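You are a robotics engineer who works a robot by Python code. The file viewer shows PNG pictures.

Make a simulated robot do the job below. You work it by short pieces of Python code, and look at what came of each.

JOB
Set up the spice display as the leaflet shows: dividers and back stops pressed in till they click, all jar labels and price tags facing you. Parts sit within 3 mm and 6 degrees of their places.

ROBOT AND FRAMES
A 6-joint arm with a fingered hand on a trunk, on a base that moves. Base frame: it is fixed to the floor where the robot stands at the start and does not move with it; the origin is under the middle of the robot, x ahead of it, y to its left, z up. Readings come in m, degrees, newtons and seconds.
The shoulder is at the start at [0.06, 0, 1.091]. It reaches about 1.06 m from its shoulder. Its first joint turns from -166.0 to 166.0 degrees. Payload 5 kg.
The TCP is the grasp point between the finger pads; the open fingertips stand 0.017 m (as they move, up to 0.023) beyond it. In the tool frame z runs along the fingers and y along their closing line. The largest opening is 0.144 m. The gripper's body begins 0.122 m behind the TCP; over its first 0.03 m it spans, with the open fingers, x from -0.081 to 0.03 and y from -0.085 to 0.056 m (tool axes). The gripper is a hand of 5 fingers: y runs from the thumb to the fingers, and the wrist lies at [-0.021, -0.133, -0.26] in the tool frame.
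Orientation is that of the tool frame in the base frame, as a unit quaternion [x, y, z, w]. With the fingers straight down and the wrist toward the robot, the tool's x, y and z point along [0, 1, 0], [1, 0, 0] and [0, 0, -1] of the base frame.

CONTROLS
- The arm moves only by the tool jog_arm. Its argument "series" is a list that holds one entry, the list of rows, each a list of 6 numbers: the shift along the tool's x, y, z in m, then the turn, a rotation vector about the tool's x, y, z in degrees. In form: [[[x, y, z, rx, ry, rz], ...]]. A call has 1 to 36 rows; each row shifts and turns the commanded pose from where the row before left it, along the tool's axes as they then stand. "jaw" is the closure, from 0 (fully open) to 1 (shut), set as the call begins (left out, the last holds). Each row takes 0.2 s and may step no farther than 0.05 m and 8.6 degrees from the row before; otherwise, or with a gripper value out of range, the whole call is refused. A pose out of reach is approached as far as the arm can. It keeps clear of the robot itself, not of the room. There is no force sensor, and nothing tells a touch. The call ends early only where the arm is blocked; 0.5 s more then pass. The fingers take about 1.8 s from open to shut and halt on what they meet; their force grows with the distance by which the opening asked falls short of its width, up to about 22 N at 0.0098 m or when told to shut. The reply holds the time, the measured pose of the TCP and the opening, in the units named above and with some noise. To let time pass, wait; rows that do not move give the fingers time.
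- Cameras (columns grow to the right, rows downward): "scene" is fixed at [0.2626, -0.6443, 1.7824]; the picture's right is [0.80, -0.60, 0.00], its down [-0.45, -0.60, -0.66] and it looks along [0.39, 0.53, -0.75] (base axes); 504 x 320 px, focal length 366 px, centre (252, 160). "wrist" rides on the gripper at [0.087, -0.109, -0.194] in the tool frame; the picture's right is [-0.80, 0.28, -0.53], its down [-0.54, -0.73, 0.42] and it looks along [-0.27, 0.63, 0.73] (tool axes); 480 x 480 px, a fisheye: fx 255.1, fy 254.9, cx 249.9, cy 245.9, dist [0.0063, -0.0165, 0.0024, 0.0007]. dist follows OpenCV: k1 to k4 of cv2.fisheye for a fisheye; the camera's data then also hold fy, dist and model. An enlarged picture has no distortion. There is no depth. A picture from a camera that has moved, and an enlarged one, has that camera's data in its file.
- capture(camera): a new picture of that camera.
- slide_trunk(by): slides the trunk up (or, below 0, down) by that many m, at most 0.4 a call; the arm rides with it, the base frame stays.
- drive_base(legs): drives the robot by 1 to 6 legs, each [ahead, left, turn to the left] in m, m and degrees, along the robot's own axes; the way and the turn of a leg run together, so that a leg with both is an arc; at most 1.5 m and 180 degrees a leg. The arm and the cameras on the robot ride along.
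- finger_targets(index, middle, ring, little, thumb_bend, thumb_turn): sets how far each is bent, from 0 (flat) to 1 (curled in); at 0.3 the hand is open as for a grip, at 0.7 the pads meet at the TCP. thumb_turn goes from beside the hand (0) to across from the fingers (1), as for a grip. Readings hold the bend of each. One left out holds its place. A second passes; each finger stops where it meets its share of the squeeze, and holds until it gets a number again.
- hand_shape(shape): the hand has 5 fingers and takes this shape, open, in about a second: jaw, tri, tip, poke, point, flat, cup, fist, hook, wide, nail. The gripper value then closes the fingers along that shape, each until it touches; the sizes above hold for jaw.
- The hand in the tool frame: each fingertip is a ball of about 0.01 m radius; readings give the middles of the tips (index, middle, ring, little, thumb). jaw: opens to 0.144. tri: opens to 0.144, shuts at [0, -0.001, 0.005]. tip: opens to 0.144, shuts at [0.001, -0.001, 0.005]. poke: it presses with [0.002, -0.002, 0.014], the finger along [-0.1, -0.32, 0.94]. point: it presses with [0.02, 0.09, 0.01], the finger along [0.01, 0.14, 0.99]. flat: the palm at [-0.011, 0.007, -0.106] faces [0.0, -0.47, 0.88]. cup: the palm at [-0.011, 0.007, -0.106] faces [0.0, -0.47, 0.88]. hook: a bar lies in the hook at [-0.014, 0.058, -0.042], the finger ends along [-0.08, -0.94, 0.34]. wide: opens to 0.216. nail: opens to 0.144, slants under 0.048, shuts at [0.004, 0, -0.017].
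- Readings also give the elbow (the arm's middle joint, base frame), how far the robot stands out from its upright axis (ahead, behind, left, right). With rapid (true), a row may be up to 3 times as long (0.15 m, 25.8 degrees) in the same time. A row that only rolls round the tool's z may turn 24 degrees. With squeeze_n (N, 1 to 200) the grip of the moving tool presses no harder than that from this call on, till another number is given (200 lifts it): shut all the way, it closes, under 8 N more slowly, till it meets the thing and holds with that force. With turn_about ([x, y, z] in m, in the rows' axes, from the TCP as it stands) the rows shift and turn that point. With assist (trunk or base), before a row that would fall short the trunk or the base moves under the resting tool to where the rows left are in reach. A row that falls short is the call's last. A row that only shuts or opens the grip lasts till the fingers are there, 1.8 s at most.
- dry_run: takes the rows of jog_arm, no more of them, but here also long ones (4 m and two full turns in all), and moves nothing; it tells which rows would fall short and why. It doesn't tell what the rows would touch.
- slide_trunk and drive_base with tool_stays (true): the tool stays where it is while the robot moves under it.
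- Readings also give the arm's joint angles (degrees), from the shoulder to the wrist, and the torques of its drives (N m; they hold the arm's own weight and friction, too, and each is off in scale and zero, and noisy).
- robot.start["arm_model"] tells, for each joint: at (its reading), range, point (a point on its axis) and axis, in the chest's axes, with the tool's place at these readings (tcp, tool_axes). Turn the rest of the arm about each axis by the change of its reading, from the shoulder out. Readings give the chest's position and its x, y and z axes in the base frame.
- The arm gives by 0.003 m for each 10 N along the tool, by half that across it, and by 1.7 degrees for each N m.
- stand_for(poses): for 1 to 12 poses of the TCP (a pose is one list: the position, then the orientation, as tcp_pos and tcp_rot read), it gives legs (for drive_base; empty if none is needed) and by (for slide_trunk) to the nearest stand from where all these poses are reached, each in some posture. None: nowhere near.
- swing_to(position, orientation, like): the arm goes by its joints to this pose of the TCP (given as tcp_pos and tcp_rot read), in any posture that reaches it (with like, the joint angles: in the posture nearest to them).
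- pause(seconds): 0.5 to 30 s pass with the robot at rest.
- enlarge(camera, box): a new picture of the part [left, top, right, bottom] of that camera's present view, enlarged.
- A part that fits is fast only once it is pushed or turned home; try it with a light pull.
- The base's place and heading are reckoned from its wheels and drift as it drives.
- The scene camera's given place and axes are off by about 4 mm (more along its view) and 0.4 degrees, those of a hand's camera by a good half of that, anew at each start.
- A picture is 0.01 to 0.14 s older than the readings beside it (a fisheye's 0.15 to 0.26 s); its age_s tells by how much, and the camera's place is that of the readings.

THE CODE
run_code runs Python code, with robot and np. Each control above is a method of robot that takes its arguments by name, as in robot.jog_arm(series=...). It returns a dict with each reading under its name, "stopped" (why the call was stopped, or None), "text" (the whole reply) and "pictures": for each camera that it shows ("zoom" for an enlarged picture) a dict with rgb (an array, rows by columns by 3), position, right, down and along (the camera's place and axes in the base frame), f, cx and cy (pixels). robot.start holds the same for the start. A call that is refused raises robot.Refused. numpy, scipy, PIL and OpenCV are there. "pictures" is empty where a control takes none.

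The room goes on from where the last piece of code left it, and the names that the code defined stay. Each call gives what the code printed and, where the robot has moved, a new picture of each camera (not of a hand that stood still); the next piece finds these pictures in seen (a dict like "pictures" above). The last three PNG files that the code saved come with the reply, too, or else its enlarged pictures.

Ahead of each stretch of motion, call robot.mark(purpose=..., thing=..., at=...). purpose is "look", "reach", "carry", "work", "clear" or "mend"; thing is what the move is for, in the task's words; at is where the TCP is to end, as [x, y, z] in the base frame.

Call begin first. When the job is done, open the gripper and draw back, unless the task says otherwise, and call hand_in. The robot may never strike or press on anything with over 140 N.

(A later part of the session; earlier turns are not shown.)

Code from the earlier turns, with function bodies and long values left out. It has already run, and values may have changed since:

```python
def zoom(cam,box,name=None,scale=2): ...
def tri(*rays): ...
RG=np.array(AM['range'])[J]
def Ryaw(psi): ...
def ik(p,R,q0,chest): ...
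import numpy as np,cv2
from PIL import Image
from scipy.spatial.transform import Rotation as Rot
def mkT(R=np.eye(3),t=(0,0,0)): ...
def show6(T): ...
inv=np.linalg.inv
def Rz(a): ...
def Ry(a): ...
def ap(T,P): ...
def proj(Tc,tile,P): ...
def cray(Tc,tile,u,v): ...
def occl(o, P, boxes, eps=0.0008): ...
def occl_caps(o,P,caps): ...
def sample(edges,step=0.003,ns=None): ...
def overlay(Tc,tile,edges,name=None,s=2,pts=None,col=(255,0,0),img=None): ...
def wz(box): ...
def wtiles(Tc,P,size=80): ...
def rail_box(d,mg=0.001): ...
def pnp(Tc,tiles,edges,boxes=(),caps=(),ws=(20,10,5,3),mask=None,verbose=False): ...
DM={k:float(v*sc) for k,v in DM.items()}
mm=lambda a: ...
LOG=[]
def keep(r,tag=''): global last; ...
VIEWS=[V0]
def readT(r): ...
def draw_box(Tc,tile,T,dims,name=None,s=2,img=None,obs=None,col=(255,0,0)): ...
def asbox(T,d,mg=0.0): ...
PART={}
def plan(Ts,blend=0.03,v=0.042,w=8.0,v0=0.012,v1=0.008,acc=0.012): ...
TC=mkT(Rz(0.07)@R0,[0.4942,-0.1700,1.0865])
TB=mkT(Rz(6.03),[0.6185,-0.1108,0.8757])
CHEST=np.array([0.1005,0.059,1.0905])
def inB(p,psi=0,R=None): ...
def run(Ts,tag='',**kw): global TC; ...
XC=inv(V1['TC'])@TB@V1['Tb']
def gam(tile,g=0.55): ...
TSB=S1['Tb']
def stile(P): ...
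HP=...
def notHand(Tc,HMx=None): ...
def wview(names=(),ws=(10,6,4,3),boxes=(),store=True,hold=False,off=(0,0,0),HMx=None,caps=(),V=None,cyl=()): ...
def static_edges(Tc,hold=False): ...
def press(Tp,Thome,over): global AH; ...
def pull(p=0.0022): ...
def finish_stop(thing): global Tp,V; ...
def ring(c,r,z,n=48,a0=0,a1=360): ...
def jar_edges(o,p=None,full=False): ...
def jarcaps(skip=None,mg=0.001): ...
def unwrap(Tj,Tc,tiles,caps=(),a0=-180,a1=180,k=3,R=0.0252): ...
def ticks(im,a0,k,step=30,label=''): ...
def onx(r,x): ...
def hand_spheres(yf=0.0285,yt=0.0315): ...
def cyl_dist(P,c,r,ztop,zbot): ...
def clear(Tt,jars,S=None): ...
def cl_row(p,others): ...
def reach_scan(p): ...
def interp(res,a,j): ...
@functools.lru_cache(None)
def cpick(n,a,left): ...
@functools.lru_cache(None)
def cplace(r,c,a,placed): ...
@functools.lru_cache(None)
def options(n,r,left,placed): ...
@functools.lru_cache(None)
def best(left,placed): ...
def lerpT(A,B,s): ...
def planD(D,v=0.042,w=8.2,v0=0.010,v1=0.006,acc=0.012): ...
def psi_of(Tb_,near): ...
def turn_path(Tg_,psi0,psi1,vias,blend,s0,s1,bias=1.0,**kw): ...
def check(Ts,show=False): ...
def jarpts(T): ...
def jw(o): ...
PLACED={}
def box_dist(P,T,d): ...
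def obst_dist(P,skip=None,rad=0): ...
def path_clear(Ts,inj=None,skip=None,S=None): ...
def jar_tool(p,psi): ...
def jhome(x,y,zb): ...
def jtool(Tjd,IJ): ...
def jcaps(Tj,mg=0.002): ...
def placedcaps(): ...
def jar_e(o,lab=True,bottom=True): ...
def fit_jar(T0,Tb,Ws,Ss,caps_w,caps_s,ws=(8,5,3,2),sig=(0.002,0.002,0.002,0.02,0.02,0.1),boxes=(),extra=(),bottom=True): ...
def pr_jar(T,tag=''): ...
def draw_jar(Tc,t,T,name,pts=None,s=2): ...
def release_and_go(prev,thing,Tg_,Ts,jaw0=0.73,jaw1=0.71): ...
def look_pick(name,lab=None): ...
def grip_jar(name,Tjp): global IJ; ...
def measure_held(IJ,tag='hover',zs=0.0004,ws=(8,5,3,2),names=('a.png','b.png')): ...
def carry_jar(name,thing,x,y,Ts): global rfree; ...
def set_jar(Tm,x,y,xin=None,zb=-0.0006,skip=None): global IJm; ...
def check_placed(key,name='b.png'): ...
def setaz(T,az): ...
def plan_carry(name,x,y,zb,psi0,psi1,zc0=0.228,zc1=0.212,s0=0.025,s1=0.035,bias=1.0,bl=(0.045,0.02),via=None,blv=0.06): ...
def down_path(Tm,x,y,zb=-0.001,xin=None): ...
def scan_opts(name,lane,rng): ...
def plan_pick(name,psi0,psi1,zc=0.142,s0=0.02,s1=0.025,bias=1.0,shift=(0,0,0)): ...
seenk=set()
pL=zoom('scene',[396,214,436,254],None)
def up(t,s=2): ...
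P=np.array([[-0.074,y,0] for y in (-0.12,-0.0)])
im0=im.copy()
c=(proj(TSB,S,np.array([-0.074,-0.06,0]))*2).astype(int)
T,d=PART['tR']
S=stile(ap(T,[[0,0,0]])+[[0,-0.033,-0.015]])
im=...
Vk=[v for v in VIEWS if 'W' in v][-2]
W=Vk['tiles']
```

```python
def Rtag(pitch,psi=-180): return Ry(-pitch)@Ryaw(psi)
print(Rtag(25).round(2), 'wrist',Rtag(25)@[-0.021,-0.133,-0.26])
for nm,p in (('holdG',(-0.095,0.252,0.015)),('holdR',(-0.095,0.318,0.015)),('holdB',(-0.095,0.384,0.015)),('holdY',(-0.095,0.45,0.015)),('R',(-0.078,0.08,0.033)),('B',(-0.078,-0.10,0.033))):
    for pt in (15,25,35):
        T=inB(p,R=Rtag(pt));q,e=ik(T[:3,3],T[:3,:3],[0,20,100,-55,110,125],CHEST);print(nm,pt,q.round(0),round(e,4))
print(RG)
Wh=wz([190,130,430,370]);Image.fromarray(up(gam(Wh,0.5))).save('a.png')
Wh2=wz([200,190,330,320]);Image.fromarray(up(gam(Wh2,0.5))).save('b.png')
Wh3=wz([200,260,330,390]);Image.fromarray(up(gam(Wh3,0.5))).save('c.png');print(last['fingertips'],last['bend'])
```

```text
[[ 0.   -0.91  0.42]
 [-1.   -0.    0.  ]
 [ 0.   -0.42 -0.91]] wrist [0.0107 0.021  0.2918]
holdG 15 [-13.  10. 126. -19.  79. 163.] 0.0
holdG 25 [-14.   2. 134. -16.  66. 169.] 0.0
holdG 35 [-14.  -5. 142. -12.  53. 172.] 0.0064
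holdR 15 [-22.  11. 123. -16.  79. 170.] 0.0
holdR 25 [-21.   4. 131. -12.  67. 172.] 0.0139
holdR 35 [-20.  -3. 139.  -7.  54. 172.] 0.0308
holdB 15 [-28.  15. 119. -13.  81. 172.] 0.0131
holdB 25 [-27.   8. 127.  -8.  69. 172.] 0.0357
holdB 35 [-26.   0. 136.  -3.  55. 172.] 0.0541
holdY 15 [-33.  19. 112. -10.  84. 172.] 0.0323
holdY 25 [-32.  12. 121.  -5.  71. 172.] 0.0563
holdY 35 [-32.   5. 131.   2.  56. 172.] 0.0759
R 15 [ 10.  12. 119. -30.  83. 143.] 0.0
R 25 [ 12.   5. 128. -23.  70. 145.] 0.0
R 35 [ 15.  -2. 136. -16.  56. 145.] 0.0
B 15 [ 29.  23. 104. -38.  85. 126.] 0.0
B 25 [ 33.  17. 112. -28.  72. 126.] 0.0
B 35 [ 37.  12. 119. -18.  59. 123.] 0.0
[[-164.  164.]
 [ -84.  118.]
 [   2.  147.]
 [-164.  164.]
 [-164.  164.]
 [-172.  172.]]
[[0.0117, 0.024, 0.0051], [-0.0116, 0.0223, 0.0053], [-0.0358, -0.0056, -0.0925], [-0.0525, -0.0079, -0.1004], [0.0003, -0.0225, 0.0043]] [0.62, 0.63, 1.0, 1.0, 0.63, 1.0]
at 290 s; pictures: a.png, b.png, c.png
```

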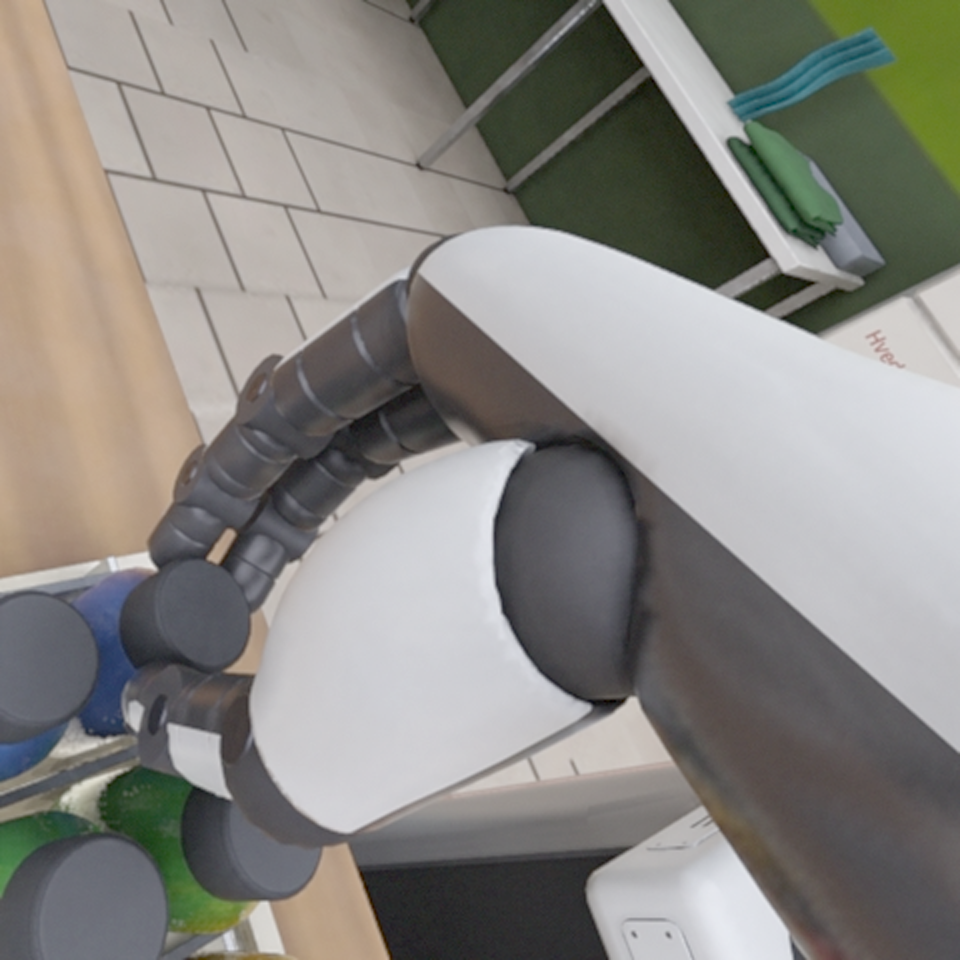

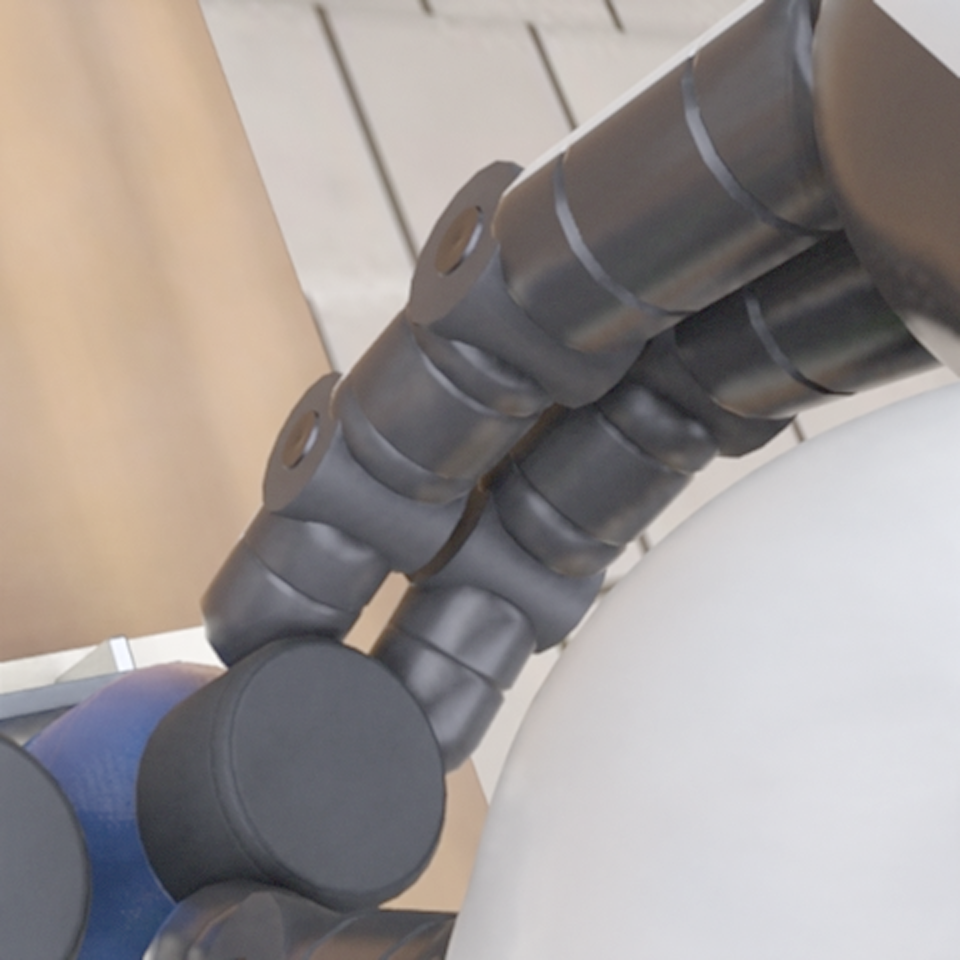

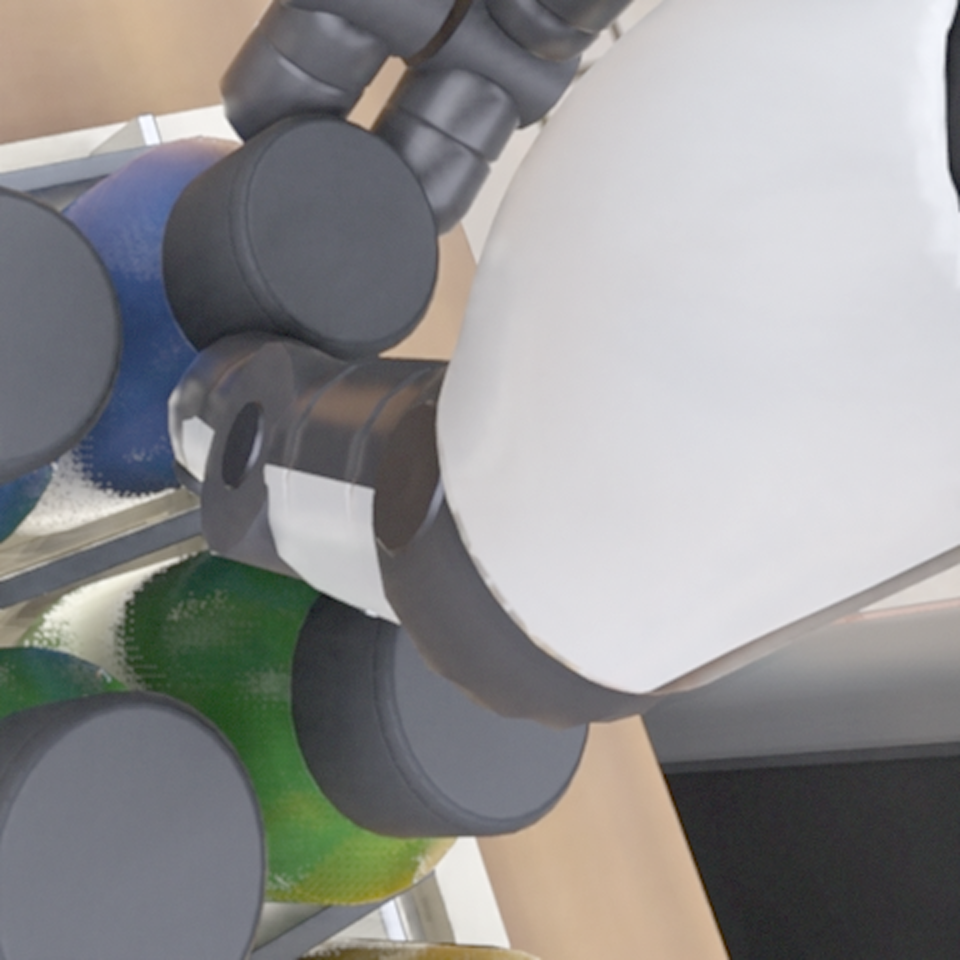

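```python
VW=[v for v in VIEWS if 'W' in v]
for i,v in enumerate(VW): print(i,round(psi_of(v['Tt'],-60)),mm(v['Tt'][:3,3]),v['read']['fingertips'][4],v['read']['fingertips'][0])
def onplane(Tc,t,u,v,x,s=2):
    o,d=cray(Tc,t,u/s,v/s);return o+d*(x-o[0])/d[0]
for x in (0.011,0.013,0.015): print('thumb IP',mm(onplane(XC,Wh3,243,445,x)),'MP',mm(onplane(XC,Wh3,412,478,x+0.002)))
for x in (0.021,0.023,0.025): print('index DIP',mm(onplane(XC,Wh2,300,440,x)),'PIP',mm(onplane(XC,Wh2,460,240,x+0.001)))
v=[v for v in VW if abs(psi_of(v['Tt'],-60)-83)<3][0]
Image.fromarray(up(gam(v['S'],0.55),3)[0:620,500:1200]).resize((1400,1240),Image.BICUBIC).save('a.png');Image.fromarray(up(gam(v['W'],0.5),2)).save('b.png')
print(last['stands out'],last['robot x, y, heading'],'shoulder in B',mm(ap(inv(TB),CHEST)))
for dx,dy in ((0,0.15),(0,0.2),(0,0.25),(-0.05,0.2),(-0.05,0.25)):
    ch=np.array(CHEST)+[dx,dy,0];out=[]
    for nm,p,pt in (('hG',(-0.095,0.252,0.015),20),('hY',(-0.095,0.44,0.015),22),('hYup',(-0.095,0.44,0.06),28),('R',(-0.078,0.08,0.033),30),('B',(-0.078,-0.10,0.033),28)):
        T=inB(p,R=Rtag(pt));q,e=ik(T[:3,3],T[:3,:3],[10,20,100,-35,80,135],ch);out.append('%s %s %.3f'%(nm,q.round(0).astype(int).tolist(),e))
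    print(dx,dy,out)
```

```text
0 -157 [ 24.8  91.  173.5] [0.0006, -0.0255, 0.0035] [0.0118, 0.0219, 0.0055]
1 -155 [ 30.   91.3 108.8] [0.0006, -0.0255, 0.0035] [0.0118, 0.0219, 0.0055]
2 -160 [ 24.7  30.4 172.7] [0.0004, -0.0245, 0.0041] [0.0135, 0.0208, 0.0062]
3 -161 [ 30.   31.8 109.2] [0.0004, -0.0245, 0.0041] [0.0135, 0.0208, 0.0062]
4 -154 [ 23.7 -90.5 171.9] [-0.0001, -0.0256, 0.0037] [0.0136, 0.0212, 0.005]
5 -157 [ 28.3 -87.8 109.2] [0.0003, -0.0271, 0.0032] [0.0117, 0.0215, 0.0053]
6 83 [-31.6  87.1 174.3] [0.0003, -0.0238, 0.0038] [0.013, 0.0223, 0.0058]
7 83 [-22.3  87.5 108.8] [0.0003, -0.0238, 0.0038] [0.013, 0.0223, 0.0058]
8 -132 [-30.3  30.6 173.9] [-0.0006, -0.024, 0.0042] [0.0135, 0.0241, 0.006]
9 -129 [-27.   34.3 143.6] [-0.0003, -0.0237, 0.0047] [0.0135, 0.0241, 0.006]
10 -129 [-26.5  34.8 114.7] [-0.0003, -0.0237, 0.0047] [0.0135, 0.0241, 0.006]
11 -127 [-27.8  34.9 114.4] [-0.0003, -0.0237, 0.0047] [0.0135, 0.0241, 0.006]
12 -132 [-33.1 -29.6 170.6] [-0.0004, -0.0249, 0.0041] [0.0122, 0.0216, 0.006]
13 -132 [-24.3 -29.2 105.5] [-0.0004, -0.0249, 0.0041] [0.0122, 0.0216, 0.006]
14 -132 [-31.5 -88.5 169.7] [0.0003, -0.0225, 0.0043] [0.0117, 0.024, 0.0051]
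15 -132 [-22.5 -87.7 106.3] [0.0003, -0.0225, 0.0043] [0.0117, 0.024, 0.0051]
thumb IP [ 11.  -37.1 -20.4] MP [ 13.  -49.5 -63.7]
thumb IP [ 13.  -38.9 -25.1] MP [ 15.  -51.  -67.2]
thumb IP [ 15.  -40.8 -29.7] MP [ 17.  -52.5 -70.8]
index DIP [21.  43.9 -3.1] PIP [ 22.   59.9 -35.5]
index DIP [23.  39.1 -9.1] PIP [ 24.   54.5 -40.5]
index DIP [ 25.   34.3 -15.1] PIP [ 26.   49.1 -45.6]
[0.677, 0.319, 0.319, 0.333] [0.0993, 0.0597, -0.4] shoulder in B [-505.  229.  222.]
0 0.15 ['hG [9, 5, 131, -25, 72, 148] 0.000', 'hY [-20, 3, 133, -15, 69, 172] 0.001', 'hYup [-20, -7, 135, -16, 71, 172] 0.005', 'R [33, 10, 121, -23, 64, 127] 0.000', 'B [46, 29, 94, -29, 74, 111] 0.000']
0 0.2 ['hG [16, 7, 129, -27, 71, 143] 0.000', 'hY [-12, 1, 135, -17, 69, 166] 0.000', 'hYup [-13, -9, 138, -18, 71, 167] 0.000', 'R [38, 14, 116, -24, 65, 122] 0.000', 'B [50, 34, 86, -30, 78, 106] 0.000']
0 0.25 ['hG [23, 9, 126, -29, 71, 137] 0.000', 'hY [-4, 0, 136, -19, 69, 160] 0.000', 'hYup [-4, -10, 139, -20, 71, 159] 0.000', 'R [43, 18, 110, -24, 67, 117] 0.000', 'B [53, 40, 75, -32, 82, 101] 0.000']
-0.05 0.2 ['hG [14, 13, 120, -27, 74, 143] 0.000', 'hY [-11, 8, 127, -18, 71, 164] 0.000', 'hYup [-11, -1, 130, -19, 71, 165] 0.000', 'R [35, 19, 108, -24, 68, 124] 0.000', 'B [46, 39, 77, -31, 82, 107] 0.000']
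-0.05 0.25 ['hG [20, 15, 117, -29, 74, 138] 0.000', 'hY [-4, 7, 128, -20, 71, 159] 0.000', 'hYup [-3, -2, 131, -20, 71, 158] 0.000', 'R [39, 23, 102, -25, 70, 119] 0.000', 'B [49, 46, 66, -33, 88, 102] 0.000']
at 290 s; pictures: a.png, b.png
```

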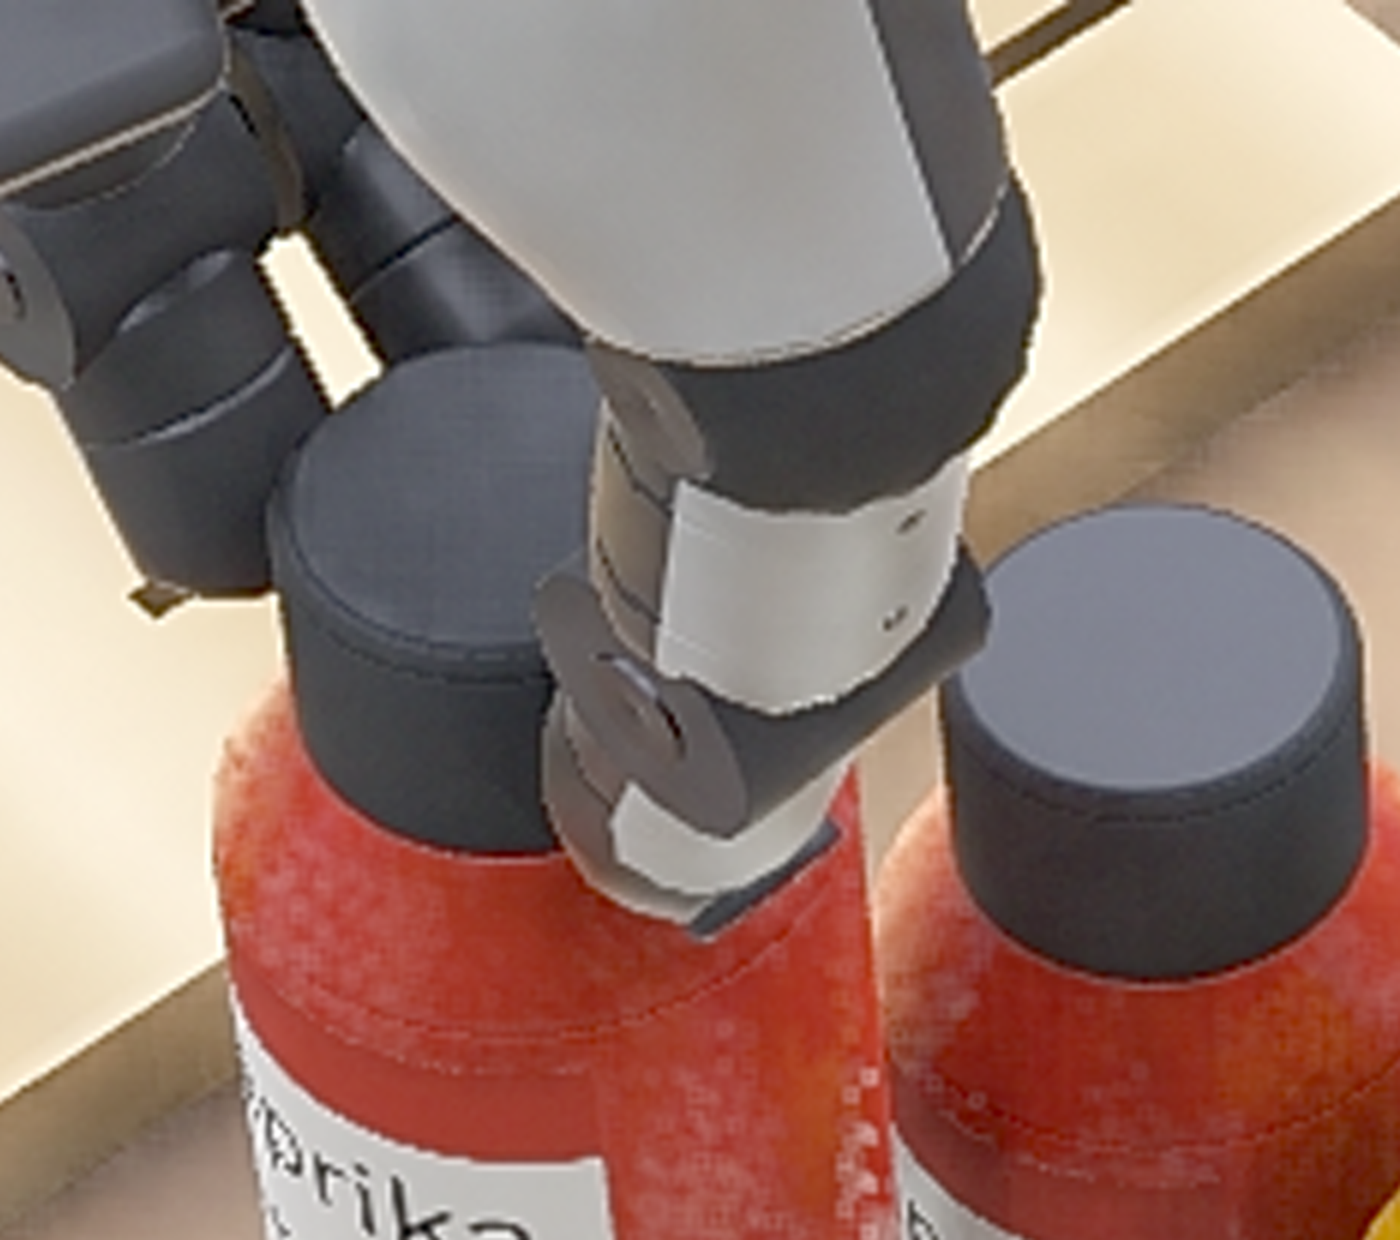

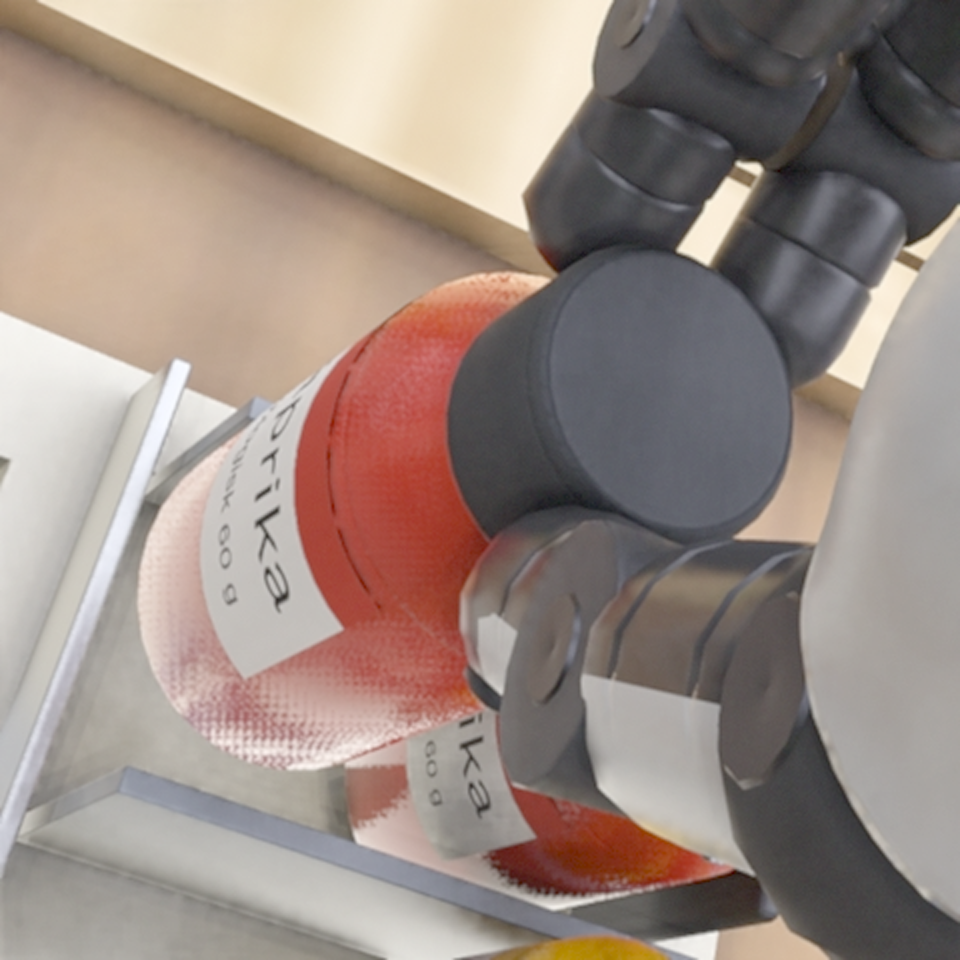

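```python
def fray(Tc,u,v):
    a=np.array([(u-249.9)/255.1,(v-245.9)/254.9]);td=np.linalg.norm(a);th=td
    for _ in range(20): th-=(th*(1+0.0063*th**2-0.0165*th**4+0.0024*th**6+0.0007*th**8)-td)
    return Tc[:3,3],Tc[:3,:3]@np.r_[np.sin(th)*a/td,np.cos(th)]
def floor(o,d,z=0.0): return (o+d*(z-o[2])/d[2]).round(2)
Tc=TB@VW[6]['Tb']
for nm,uv in (('jack body',(95,115)),('jack body2',(128,133)),('fork tip',(195,85)),('fork2',(140,62)),('robot base edge',(110,250))): print(nm,floor(*fray(Tc,*uv),z=0.03 if nm[0]!='r' else 0.28))
Tc=TB@VW[7]['Tb']
for nm,uv in (('jack body',(135,122)),('fork tip',(195,75)),('table corner',(212,102)),('table edge',(100,260)),('table edge2',(45,420))): print(nm,floor(*fray(Tc,*uv),z=0.03 if nm[0]!='t' else 0.838))
Tc=TB@TSB;t0=dict(f=366.3,cx=252,cy=160)
for nm,uv,z in (('leg foot',(160,237),0),('corner',(99,127),0.838),('edge',(270,320),0.838),('yellow',(2,190),0.05),('shelf corner',(150,208),0.2)): print(nm,floor(*cray(Tc,t0,*uv),z=z))
v=VW[6];Ti=inv(v['Tt'])
o,d=cray(Ti@TSB,v['S'],(637/2+500)/3,708/6);o2,d2=cray(XC,v['W'],550/2,647/2)
print('IP tri',tri((o,d),(o2,d2)),[mm(o+d*(x-o[0])/d[0]) for x in (0.0115,0.0125,0.0135)],[mm(o2+d2*(x-o2[0])/d2[0]) for x in (0.0115,0.0125,0.0135)])
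p=zoom('scene',[0,110,252,320],'a.png',2)
```

```text
jack body [-0.49  1.15  0.03]
jack body2 [-0.18  1.17  0.03]
fork tip [-0.23  2.38  0.03]
fork2 [-0.87  2.21  0.03]
robot base edge [0.32 0.28 0.28]
jack body [-0.16  1.23  0.03]
fork tip [-0.27  2.43  0.03]
table corner [0.4  0.5  0.84]
table edge [ 0.44 -0.01  0.84]
table edge2 [ 0.47 -0.23  0.84]
leg foot [0.45 0.48 0.  ]
corner [0.39 0.5  0.84]
edge [ 0.47 -0.42  0.84]
yellow [-0.16  1.29  0.05]
shelf corner [0.46 0.53 0.2 ]
IP tri (array([ 0.0126, -0.0389, -0.0226]), [0.0003, 0.0003]) [array([ 11.5, -37.3, -20.7]), array([ 12.5, -39.1, -23. ]), array([ 13.5, -41. , -25.4])] [array([ 11.5, -37.6, -19.2]), array([ 12.5, -38.5, -21.6]), array([ 13.5, -39.4, -23.9])]
at 290 s; pictures: a.png
```

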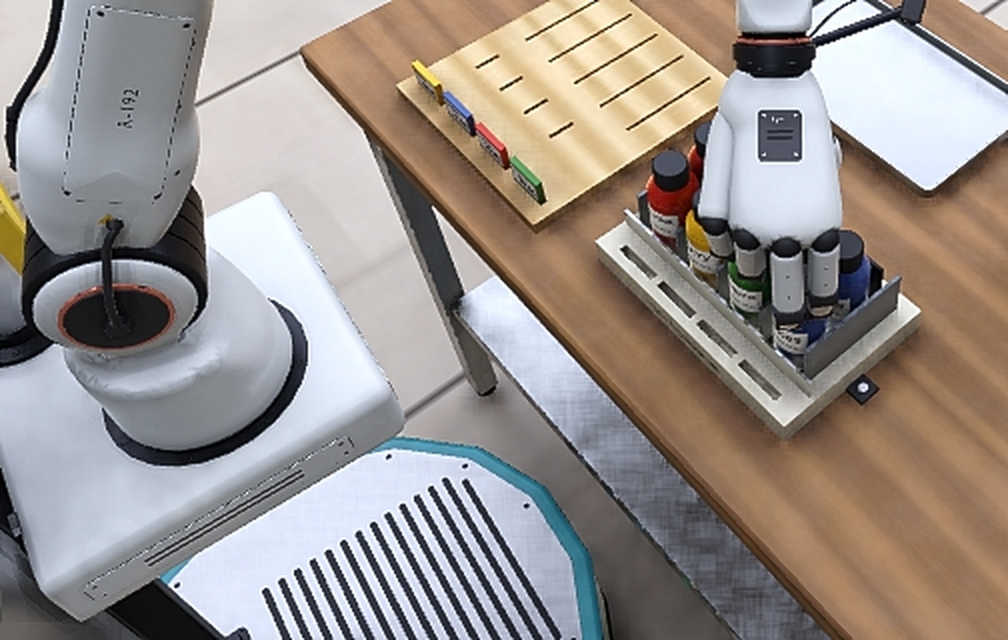

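```python
A=inv(TB)@TC
w1=TB@mkT(A[:3,:3],A[:3,3]+[0,0,0.036]);w2=inB((-0.055,-0.085,0.165),R=Rtag(20))
Ts=plan([TC,w1,w2],blend=[(0.012,0.01)],v=0.03,w=8.0,v0=0.008,v1=0.008)
path_clear(Ts,None,None,hand_spheres(0.029,0.031));assert check(Ts,True)
robot.mark(purpose='clear',thing='blue jar',at=[float(x) for x in w2[:3,3]])
run([TC],'open',jaw=0.725);print(last['fingertips'])
run(Ts,'lift',squeeze_n=10)
for k,nm in (('Bf','a.png'),('Gf','b.png')): check_placed(k,nm)
```

```text
hand 1pBf 1pBf 10pBf 19pBf 23pBf 27pBf 31pBf 35pBf 39pBf 42pBf 44pBf
rows 11 end [ 28.  13.  97. -41. 102. 117.] max step [2. 1. 1. 4. 3. 4.] min|j5| 93.0 elbow 96.0 100.0 err 0.0
every row is in reach
[([-23.0, -87.0, 114.0], -132), ([-23.0, -87.0, 130.0], -132), ([-27.0, -87.0, 143.0], -137), ([-31.0, -86.0, 147.0], -144), ([-36.0, -86.0, 151.0], -151), ([-40.0, -86.0, 154.0], -157), ([-45.0, -86.0, 157.0], -164), ([-49.0, -85.0, 160.0], -170), ([-52.0, -85.0, 162.0], -175), ([-54.0, -85.0, 164.0], -178), ([-55.0, -85.0, 165.0], -180)]
open t 291.0 stopped None read-cmd(tool) [ 1.49  1.22 -0.37  0.05  0.01  0.12] w 0.0399 q [ 15.6  20.6  99.9 -63.7  92.8  96.2] chest z 1.0914
[[0.0119, 0.0303, 0.0058], [-0.0113, 0.0301, 0.0052], [-0.0347, -0.0105, -0.0795], [-0.0521, -0.0113, -0.0913], [-0.0001, -0.0318, 0.0042]]
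lift t 293.7 stopped None read-cmd(tool) [ 1.43  1.26 -0.58  0.    0.03  0.17] w 0.0399 q [ 28.3  12.6  97.4 -41.  101.7 116.5] chest z 1.0914
placed Bf top [-23.3 -90.5 112. ] bottom [-23.1 -90.4  -0. ] label az 180.0 tilt 0.12
placed Gf top [-23.2 -30.7 112. ] bottom [-23.3 -30.6   0. ] label az 180.4 tilt 0.04
at 294 s; pictures: scene, wrist, a.png, b.png
```

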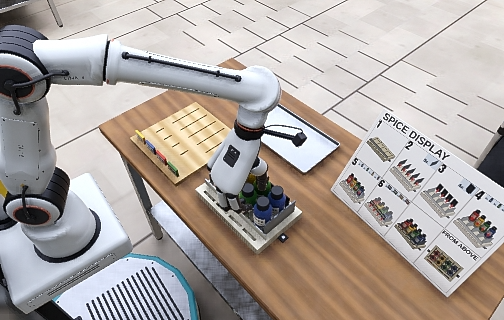

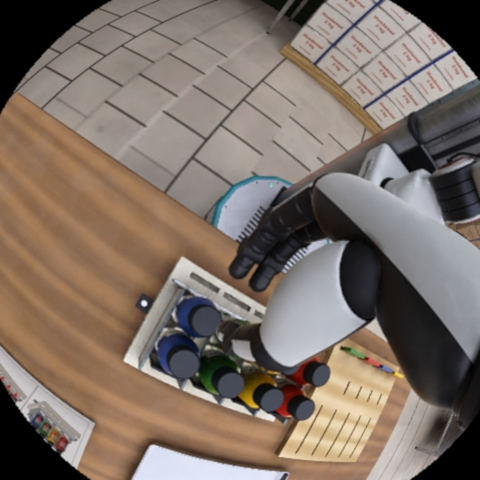

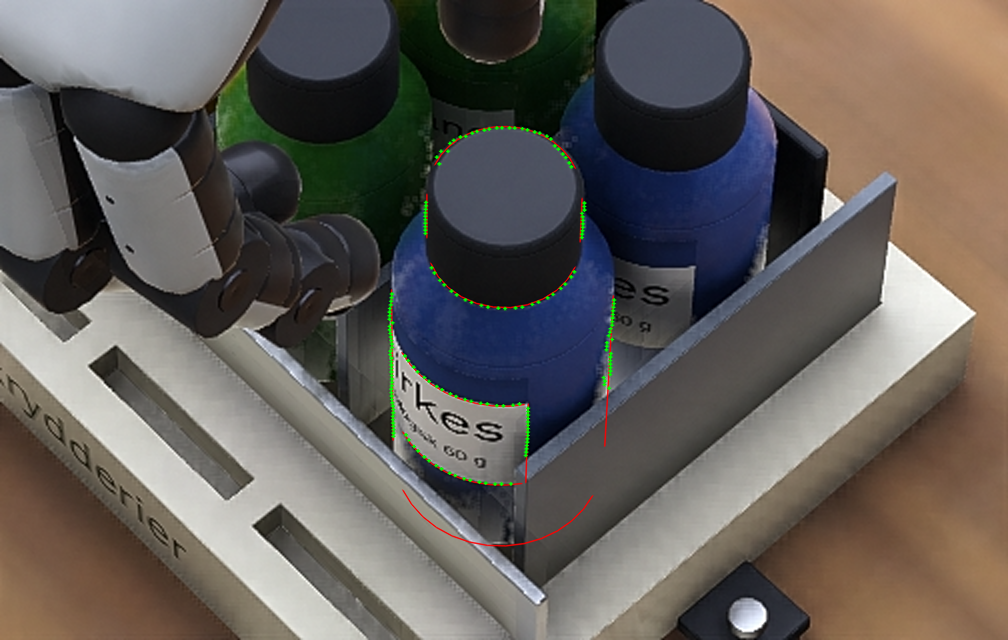

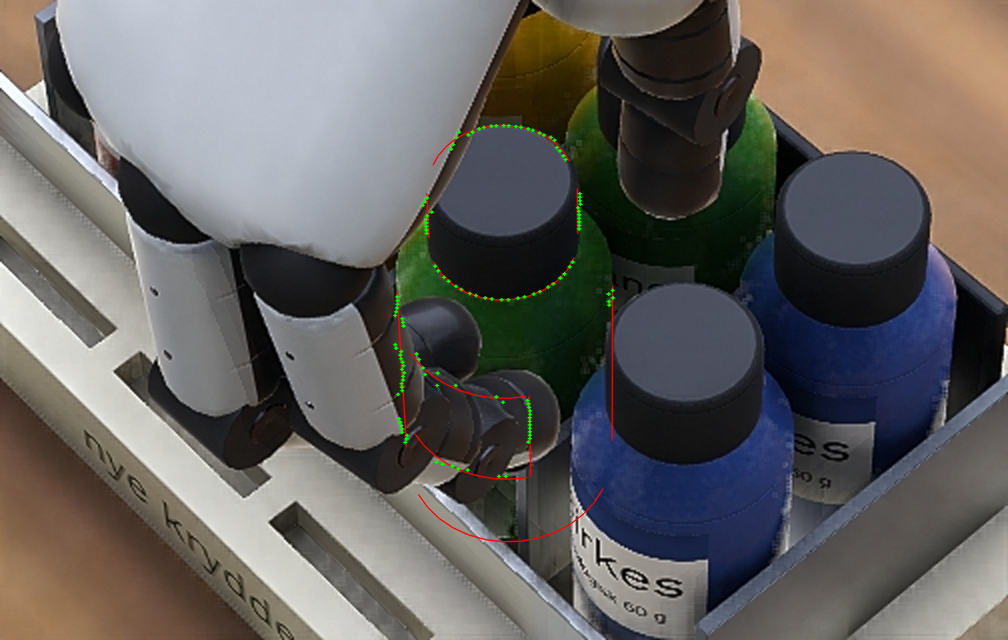

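```python
PLACED['Bf']=np.array([-0.0232,-0.0904,0.112]);PLACED['Gf']=np.array([-0.0232,-0.0305,0.112]);PLACED['Yb']=np.array([0.0301,0.0305,0.112]);PLACED['Gb']=np.array([0.0303,-0.0302,0.112]);PLACED['Bb']=np.array([0.0297,-0.0897,0.112])
Vpre=wview(caps=placedcaps())
old=last;TC_old=TC.copy();TB_old=TB.copy()
robot.mark(purpose='reach',thing='red price tag',at=[float(x) for x in ap(TB,[-0.088,0.308,0.015])])
r=keep(robot.drive_base(legs=[[-0.05,0.22,0]]),'drive')
print(r['text'][:1500])
```

```text
wrist pnp n 575 med 0.18 inl 0.93 tool-cmd [ 0.46 -0.46  0.11 -0.1   0.3  -0.25] tiles 7
t: 295.5
tcp_pos: [0.5299, 0.0113, 1.034]
tcp_rot: [0.729, -0.662, 0.116, -0.128]
width: 0.0399
shape: tri
bend: [0.59, 0.59, 0.95, 0.96, 0.59, 1.0]
fingertips: [[0.0119, 0.0303, 0.0058], [-0.0113, 0.0301, 0.0052], [-0.0346, -0.01, -0.0791], [-0.0514, -0.0115, -0.0885], [-0.0001, -0.0318, 0.0042]]
joint angles: [28.3, 12.6, 0.0, 97.4, -41.1, 101.7, 116.5]
joint torques: [0.01, -21.13, 0.06, -14.84, -0.72, 0.42, -0.26]
elbow: [0.2104, 0.2285, 1.429]
trunk travel left (down, up): [-0.5, 0.09]
robot x, y, heading: [0.0479, 0.2817, -0.1]
stands out: [0.583, 0.319, 0.319, 0.369]
chest position: [0.0525, 0.2799, 1.09]
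chest axes: [[1.0, -0.0034, -0.0008], [0.0034, 1.0, 0.0007], [0.0008, -0.0007, 1.0]]
at 296 s; pictures: scene, wrist, 1248_zoom.png, 1249_zoom.png, 1250_zoom.png
```

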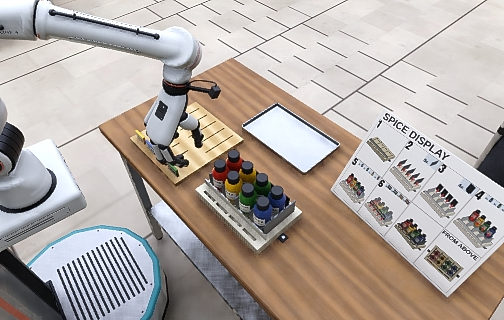

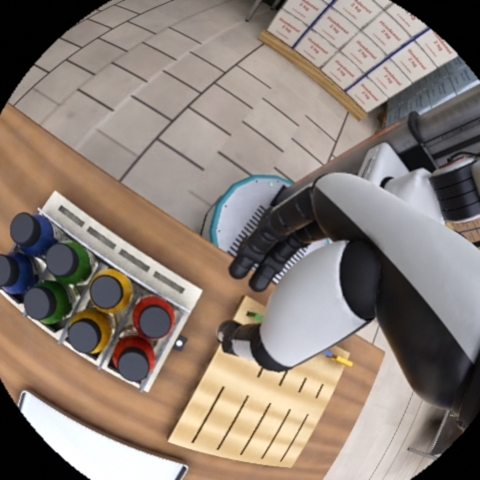

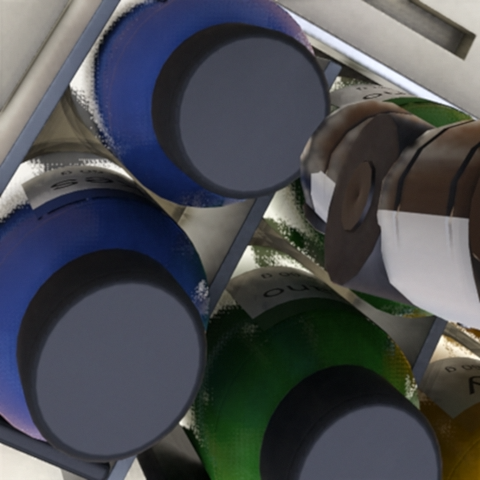

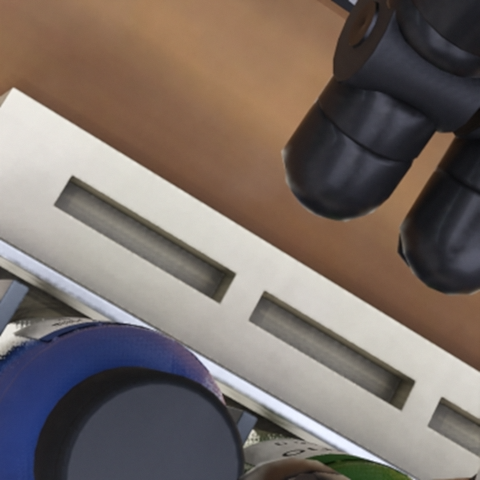

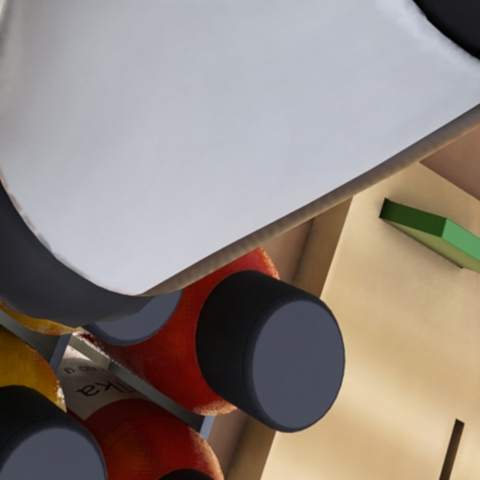

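```python
Dm=readT(last)@inv(readT(old));yaw=np.degrees(np.arctan2(Dm[1,0],Dm[0,0]));print('D',show6(Dm))
D=mkT(Rz(yaw));D[:3,3]=readT(last)[:3,3]-Rz(yaw)@readT(old)[:3,3];D[2,3]=0
Epre=inv(TC_old)@TB_old@Vpre['Tt']
TC=D@TC_old;CHEST=ap(D,CHEST);print('chest',CHEST)
# free pnp, wide search
Tb=inv(TB)@TC@Epre@XC
bx=[rail_box(DM,0.0003)]+[asbox(*PART[n],0.0 if n[0]=='D' else 0.001) for n in PART]
E=static_edges(Tb);P=sample(E)[0];P=P[notHand(Tb)(P)&~occl(Tb[:3,3],P,bx)&~occl_caps(Tb[:3,3],P,placedcaps())]
tiles=wtiles(Tb,P)
Tb2,o=pnp(Tb,tiles,E,bx,placedcaps(),ws=(25,15,8,4,3),mask=notHand(Tb),verbose=True)
print('shift',show6(Tb2@inv(XC)@inv(Tb@inv(XC))),mm((Tb2@inv(XC))[:3,3]-(Tb@inv(XC))[:3,3]))
big=wz([0,170,240,410]);overlay(Tb2,big,E,'a.png',2,pts=o['m'])
```

```text
D [-49.86 220.94   1.28  -0.06   0.08  -0.17]
chest [0.0522 0.2806 1.0905]
25 1286 0.617 0.55
15 1367 0.162 0.86
8 1427 0.138 0.91
4 1475 0.136 0.92
3 1486 0.133 0.93
shift [-1.32  2.71 -0.26  0.21 -0.16 -0.05] [-1.6  2.2  0. ]
at 296 s; pictures: a.png
```

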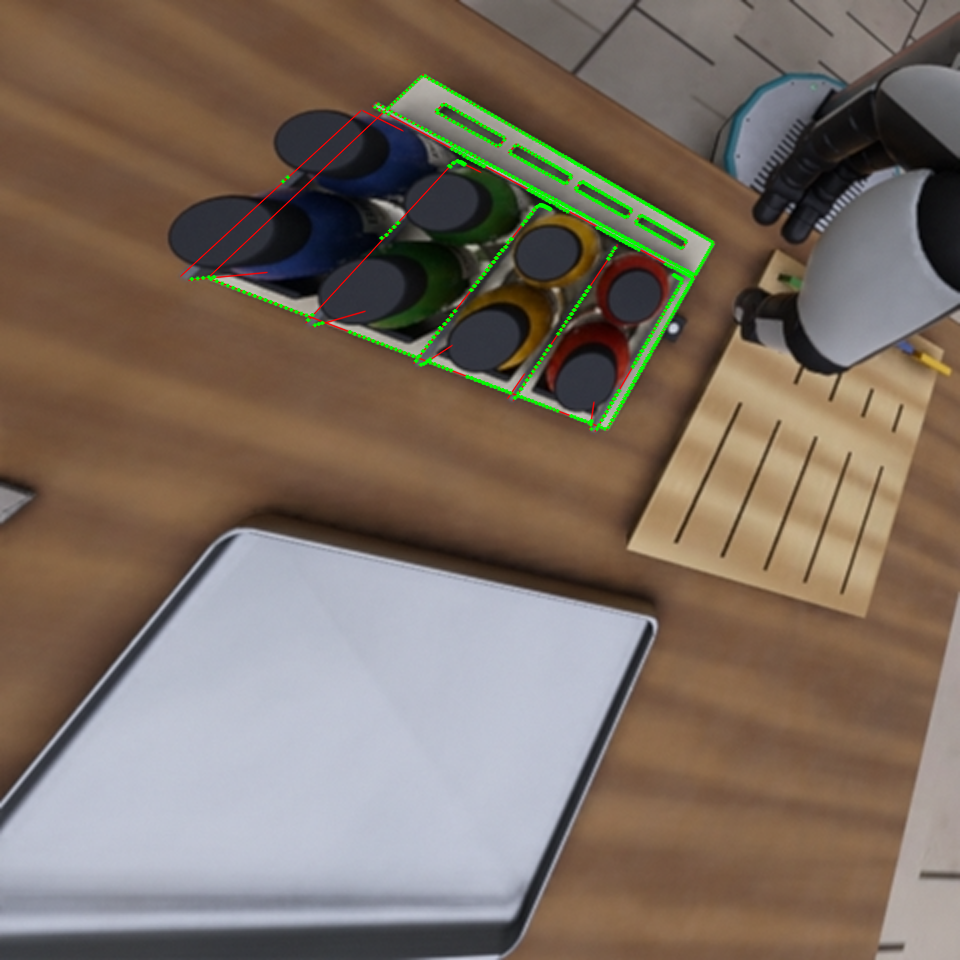

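```python
Ttm=Tb2@inv(XC);Ttp=Tb@inv(XC)
dy=np.degrees(Rot.from_matrix(Ttm[:3,:3]@Ttp[:3,:3].T).as_rotvec()[2])
Cc_=mkT(Rz(dy));Cc_[:3,3]=Ttm[:3,3]-Rz(dy)@Ttp[:3,3];Cc_[2,3]=0
TB=TB@inv(Cc_);print(show6(TB),show6(inv(TC)@TB@Ttm),show6(Epre))
def fing(tag='fingers',**kw):
    r=keep(robot.finger_targets(**kw),tag);r['TC']=TC.copy();print(tag,'t',r['t'],r['stopped'],'w',r['width'],r['bend'],(np.array(r['fingertips'])*1000).round(1).tolist());return r
r=fing(index=0.735,middle=0.735,thumb_bend=0.60)
def handtiles():
    Tt=inv(TB)@TC;S=stile(ap(Tt,[[0,0,-0.015]]));W=wz([200,240,320,360]);return S,W
S,W=handtiles();Image.fromarray(up(gam(S,0.5),3)).save('a.png');Image.fromarray(up(gam(W,0.5),2)).save('b.png')
```

```text
[ 628.17 -119.    868.21    0.03    0.02    5.92] [ 0.46 -0.46  0.09  0.05  0.1  -0.17] [ 0.46 -0.46  0.11 -0.1   0.3  -0.25]
fingers t 296.8 None w 0.0328 [0.66, 0.69, 0.95, 0.96, 0.6, 1.0] [[9.0, 17.6, 4.8], [-15.9, 13.6, 3.5], [-34.6, -10.0, -79.1], [-51.4, -11.5, -88.5], [-0.7, -28.7, 3.6]]
at 297 s; pictures: scene, wrist, a.png, b.png
```

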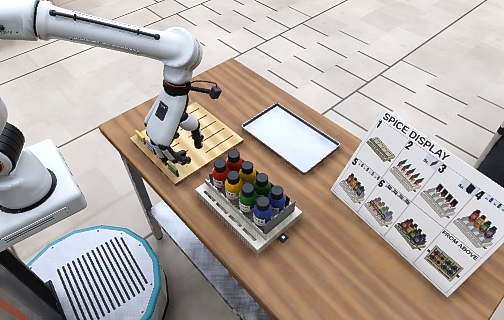

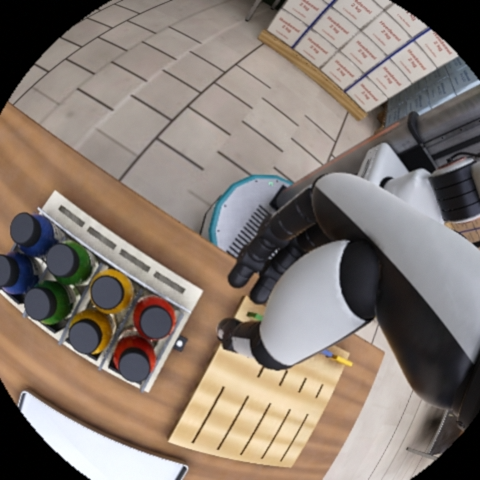

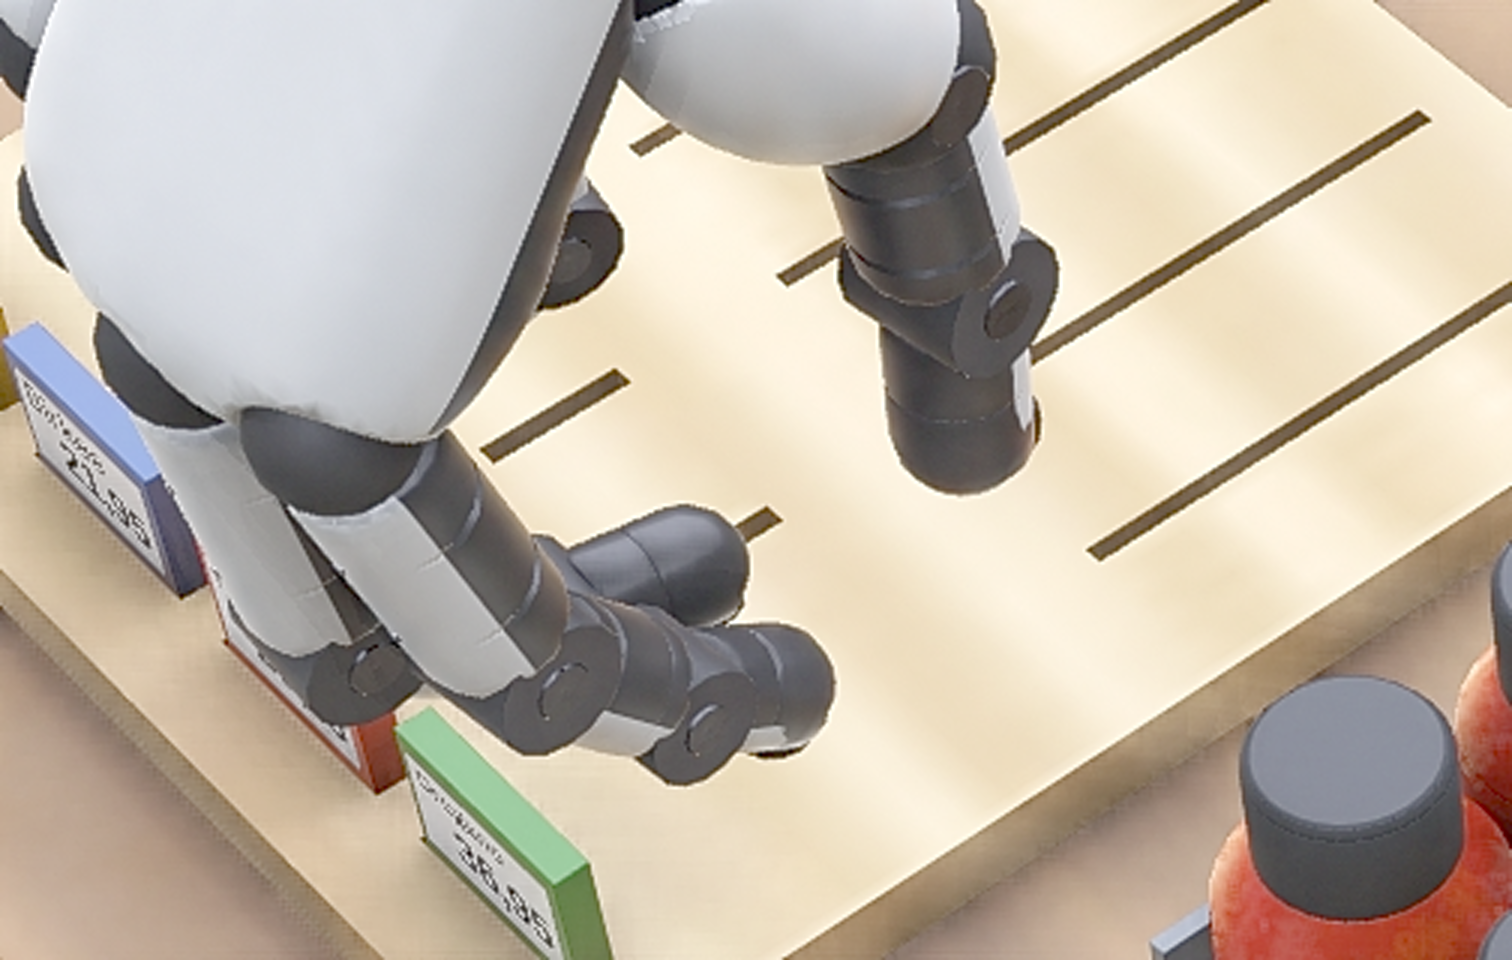

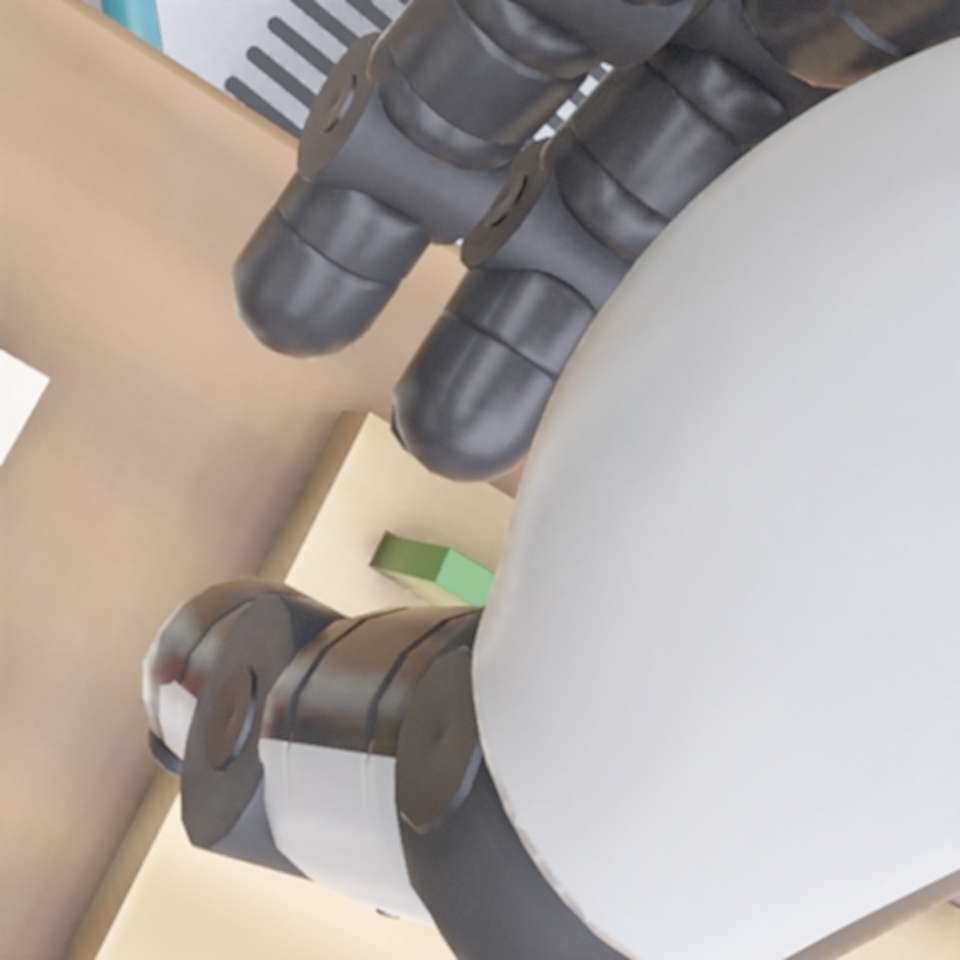

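```python
r=robot.capture(camera='wrist');print(r['text'][:900]);print(last['text'][:1200])
S,W=handtiles();Image.fromarray(up(gam(S,0.5),3)).save('a.png');Image.fromarray(up(gam(W,0.5),2)).save('b.png')
```

```text
taken
t: 296.8
tcp_pos: [0.529, 0.0121, 1.0333]
tcp_rot: [0.729, -0.662, 0.116, -0.128]
width: 0.0328
shape: fingers
bend: [0.66, 0.69, 0.95, 0.96, 0.6, 1.0]
fingertips: [[0.009, 0.0176, 0.0048], [-0.0159, 0.0136, 0.0035], [-0.0346, -0.01, -0.0791], [-0.0514, -0.0115, -0.0885], [-0.0007, -0.0287, 0.0036]]
joint angles: [28.3, 12.6, 0.0, 97.4, -41.0, 101.7, 116.4]
joint torques: [0.46, -20.4, -0.16, -14.35, -0.89, 0.34, -0.24]
elbow: [0.2104, 0.2285, 1.429]
trunk travel left (down, up): [-0.5, 0.09]
robot x, y, heading: [0.0479, 0.2819, -0.1]
stands out: [0.583, 0.319, 0.319, 0.369]
chest position: [0.0512, 0.2806, 1.0911]
chest axes: [[1.0, -0.0034, -0.0007], [0.0034, 1.0, 0.0003], [0.0007, -0.0003, 1.0]]
at 297 s; pictures: a.png, b.png
```

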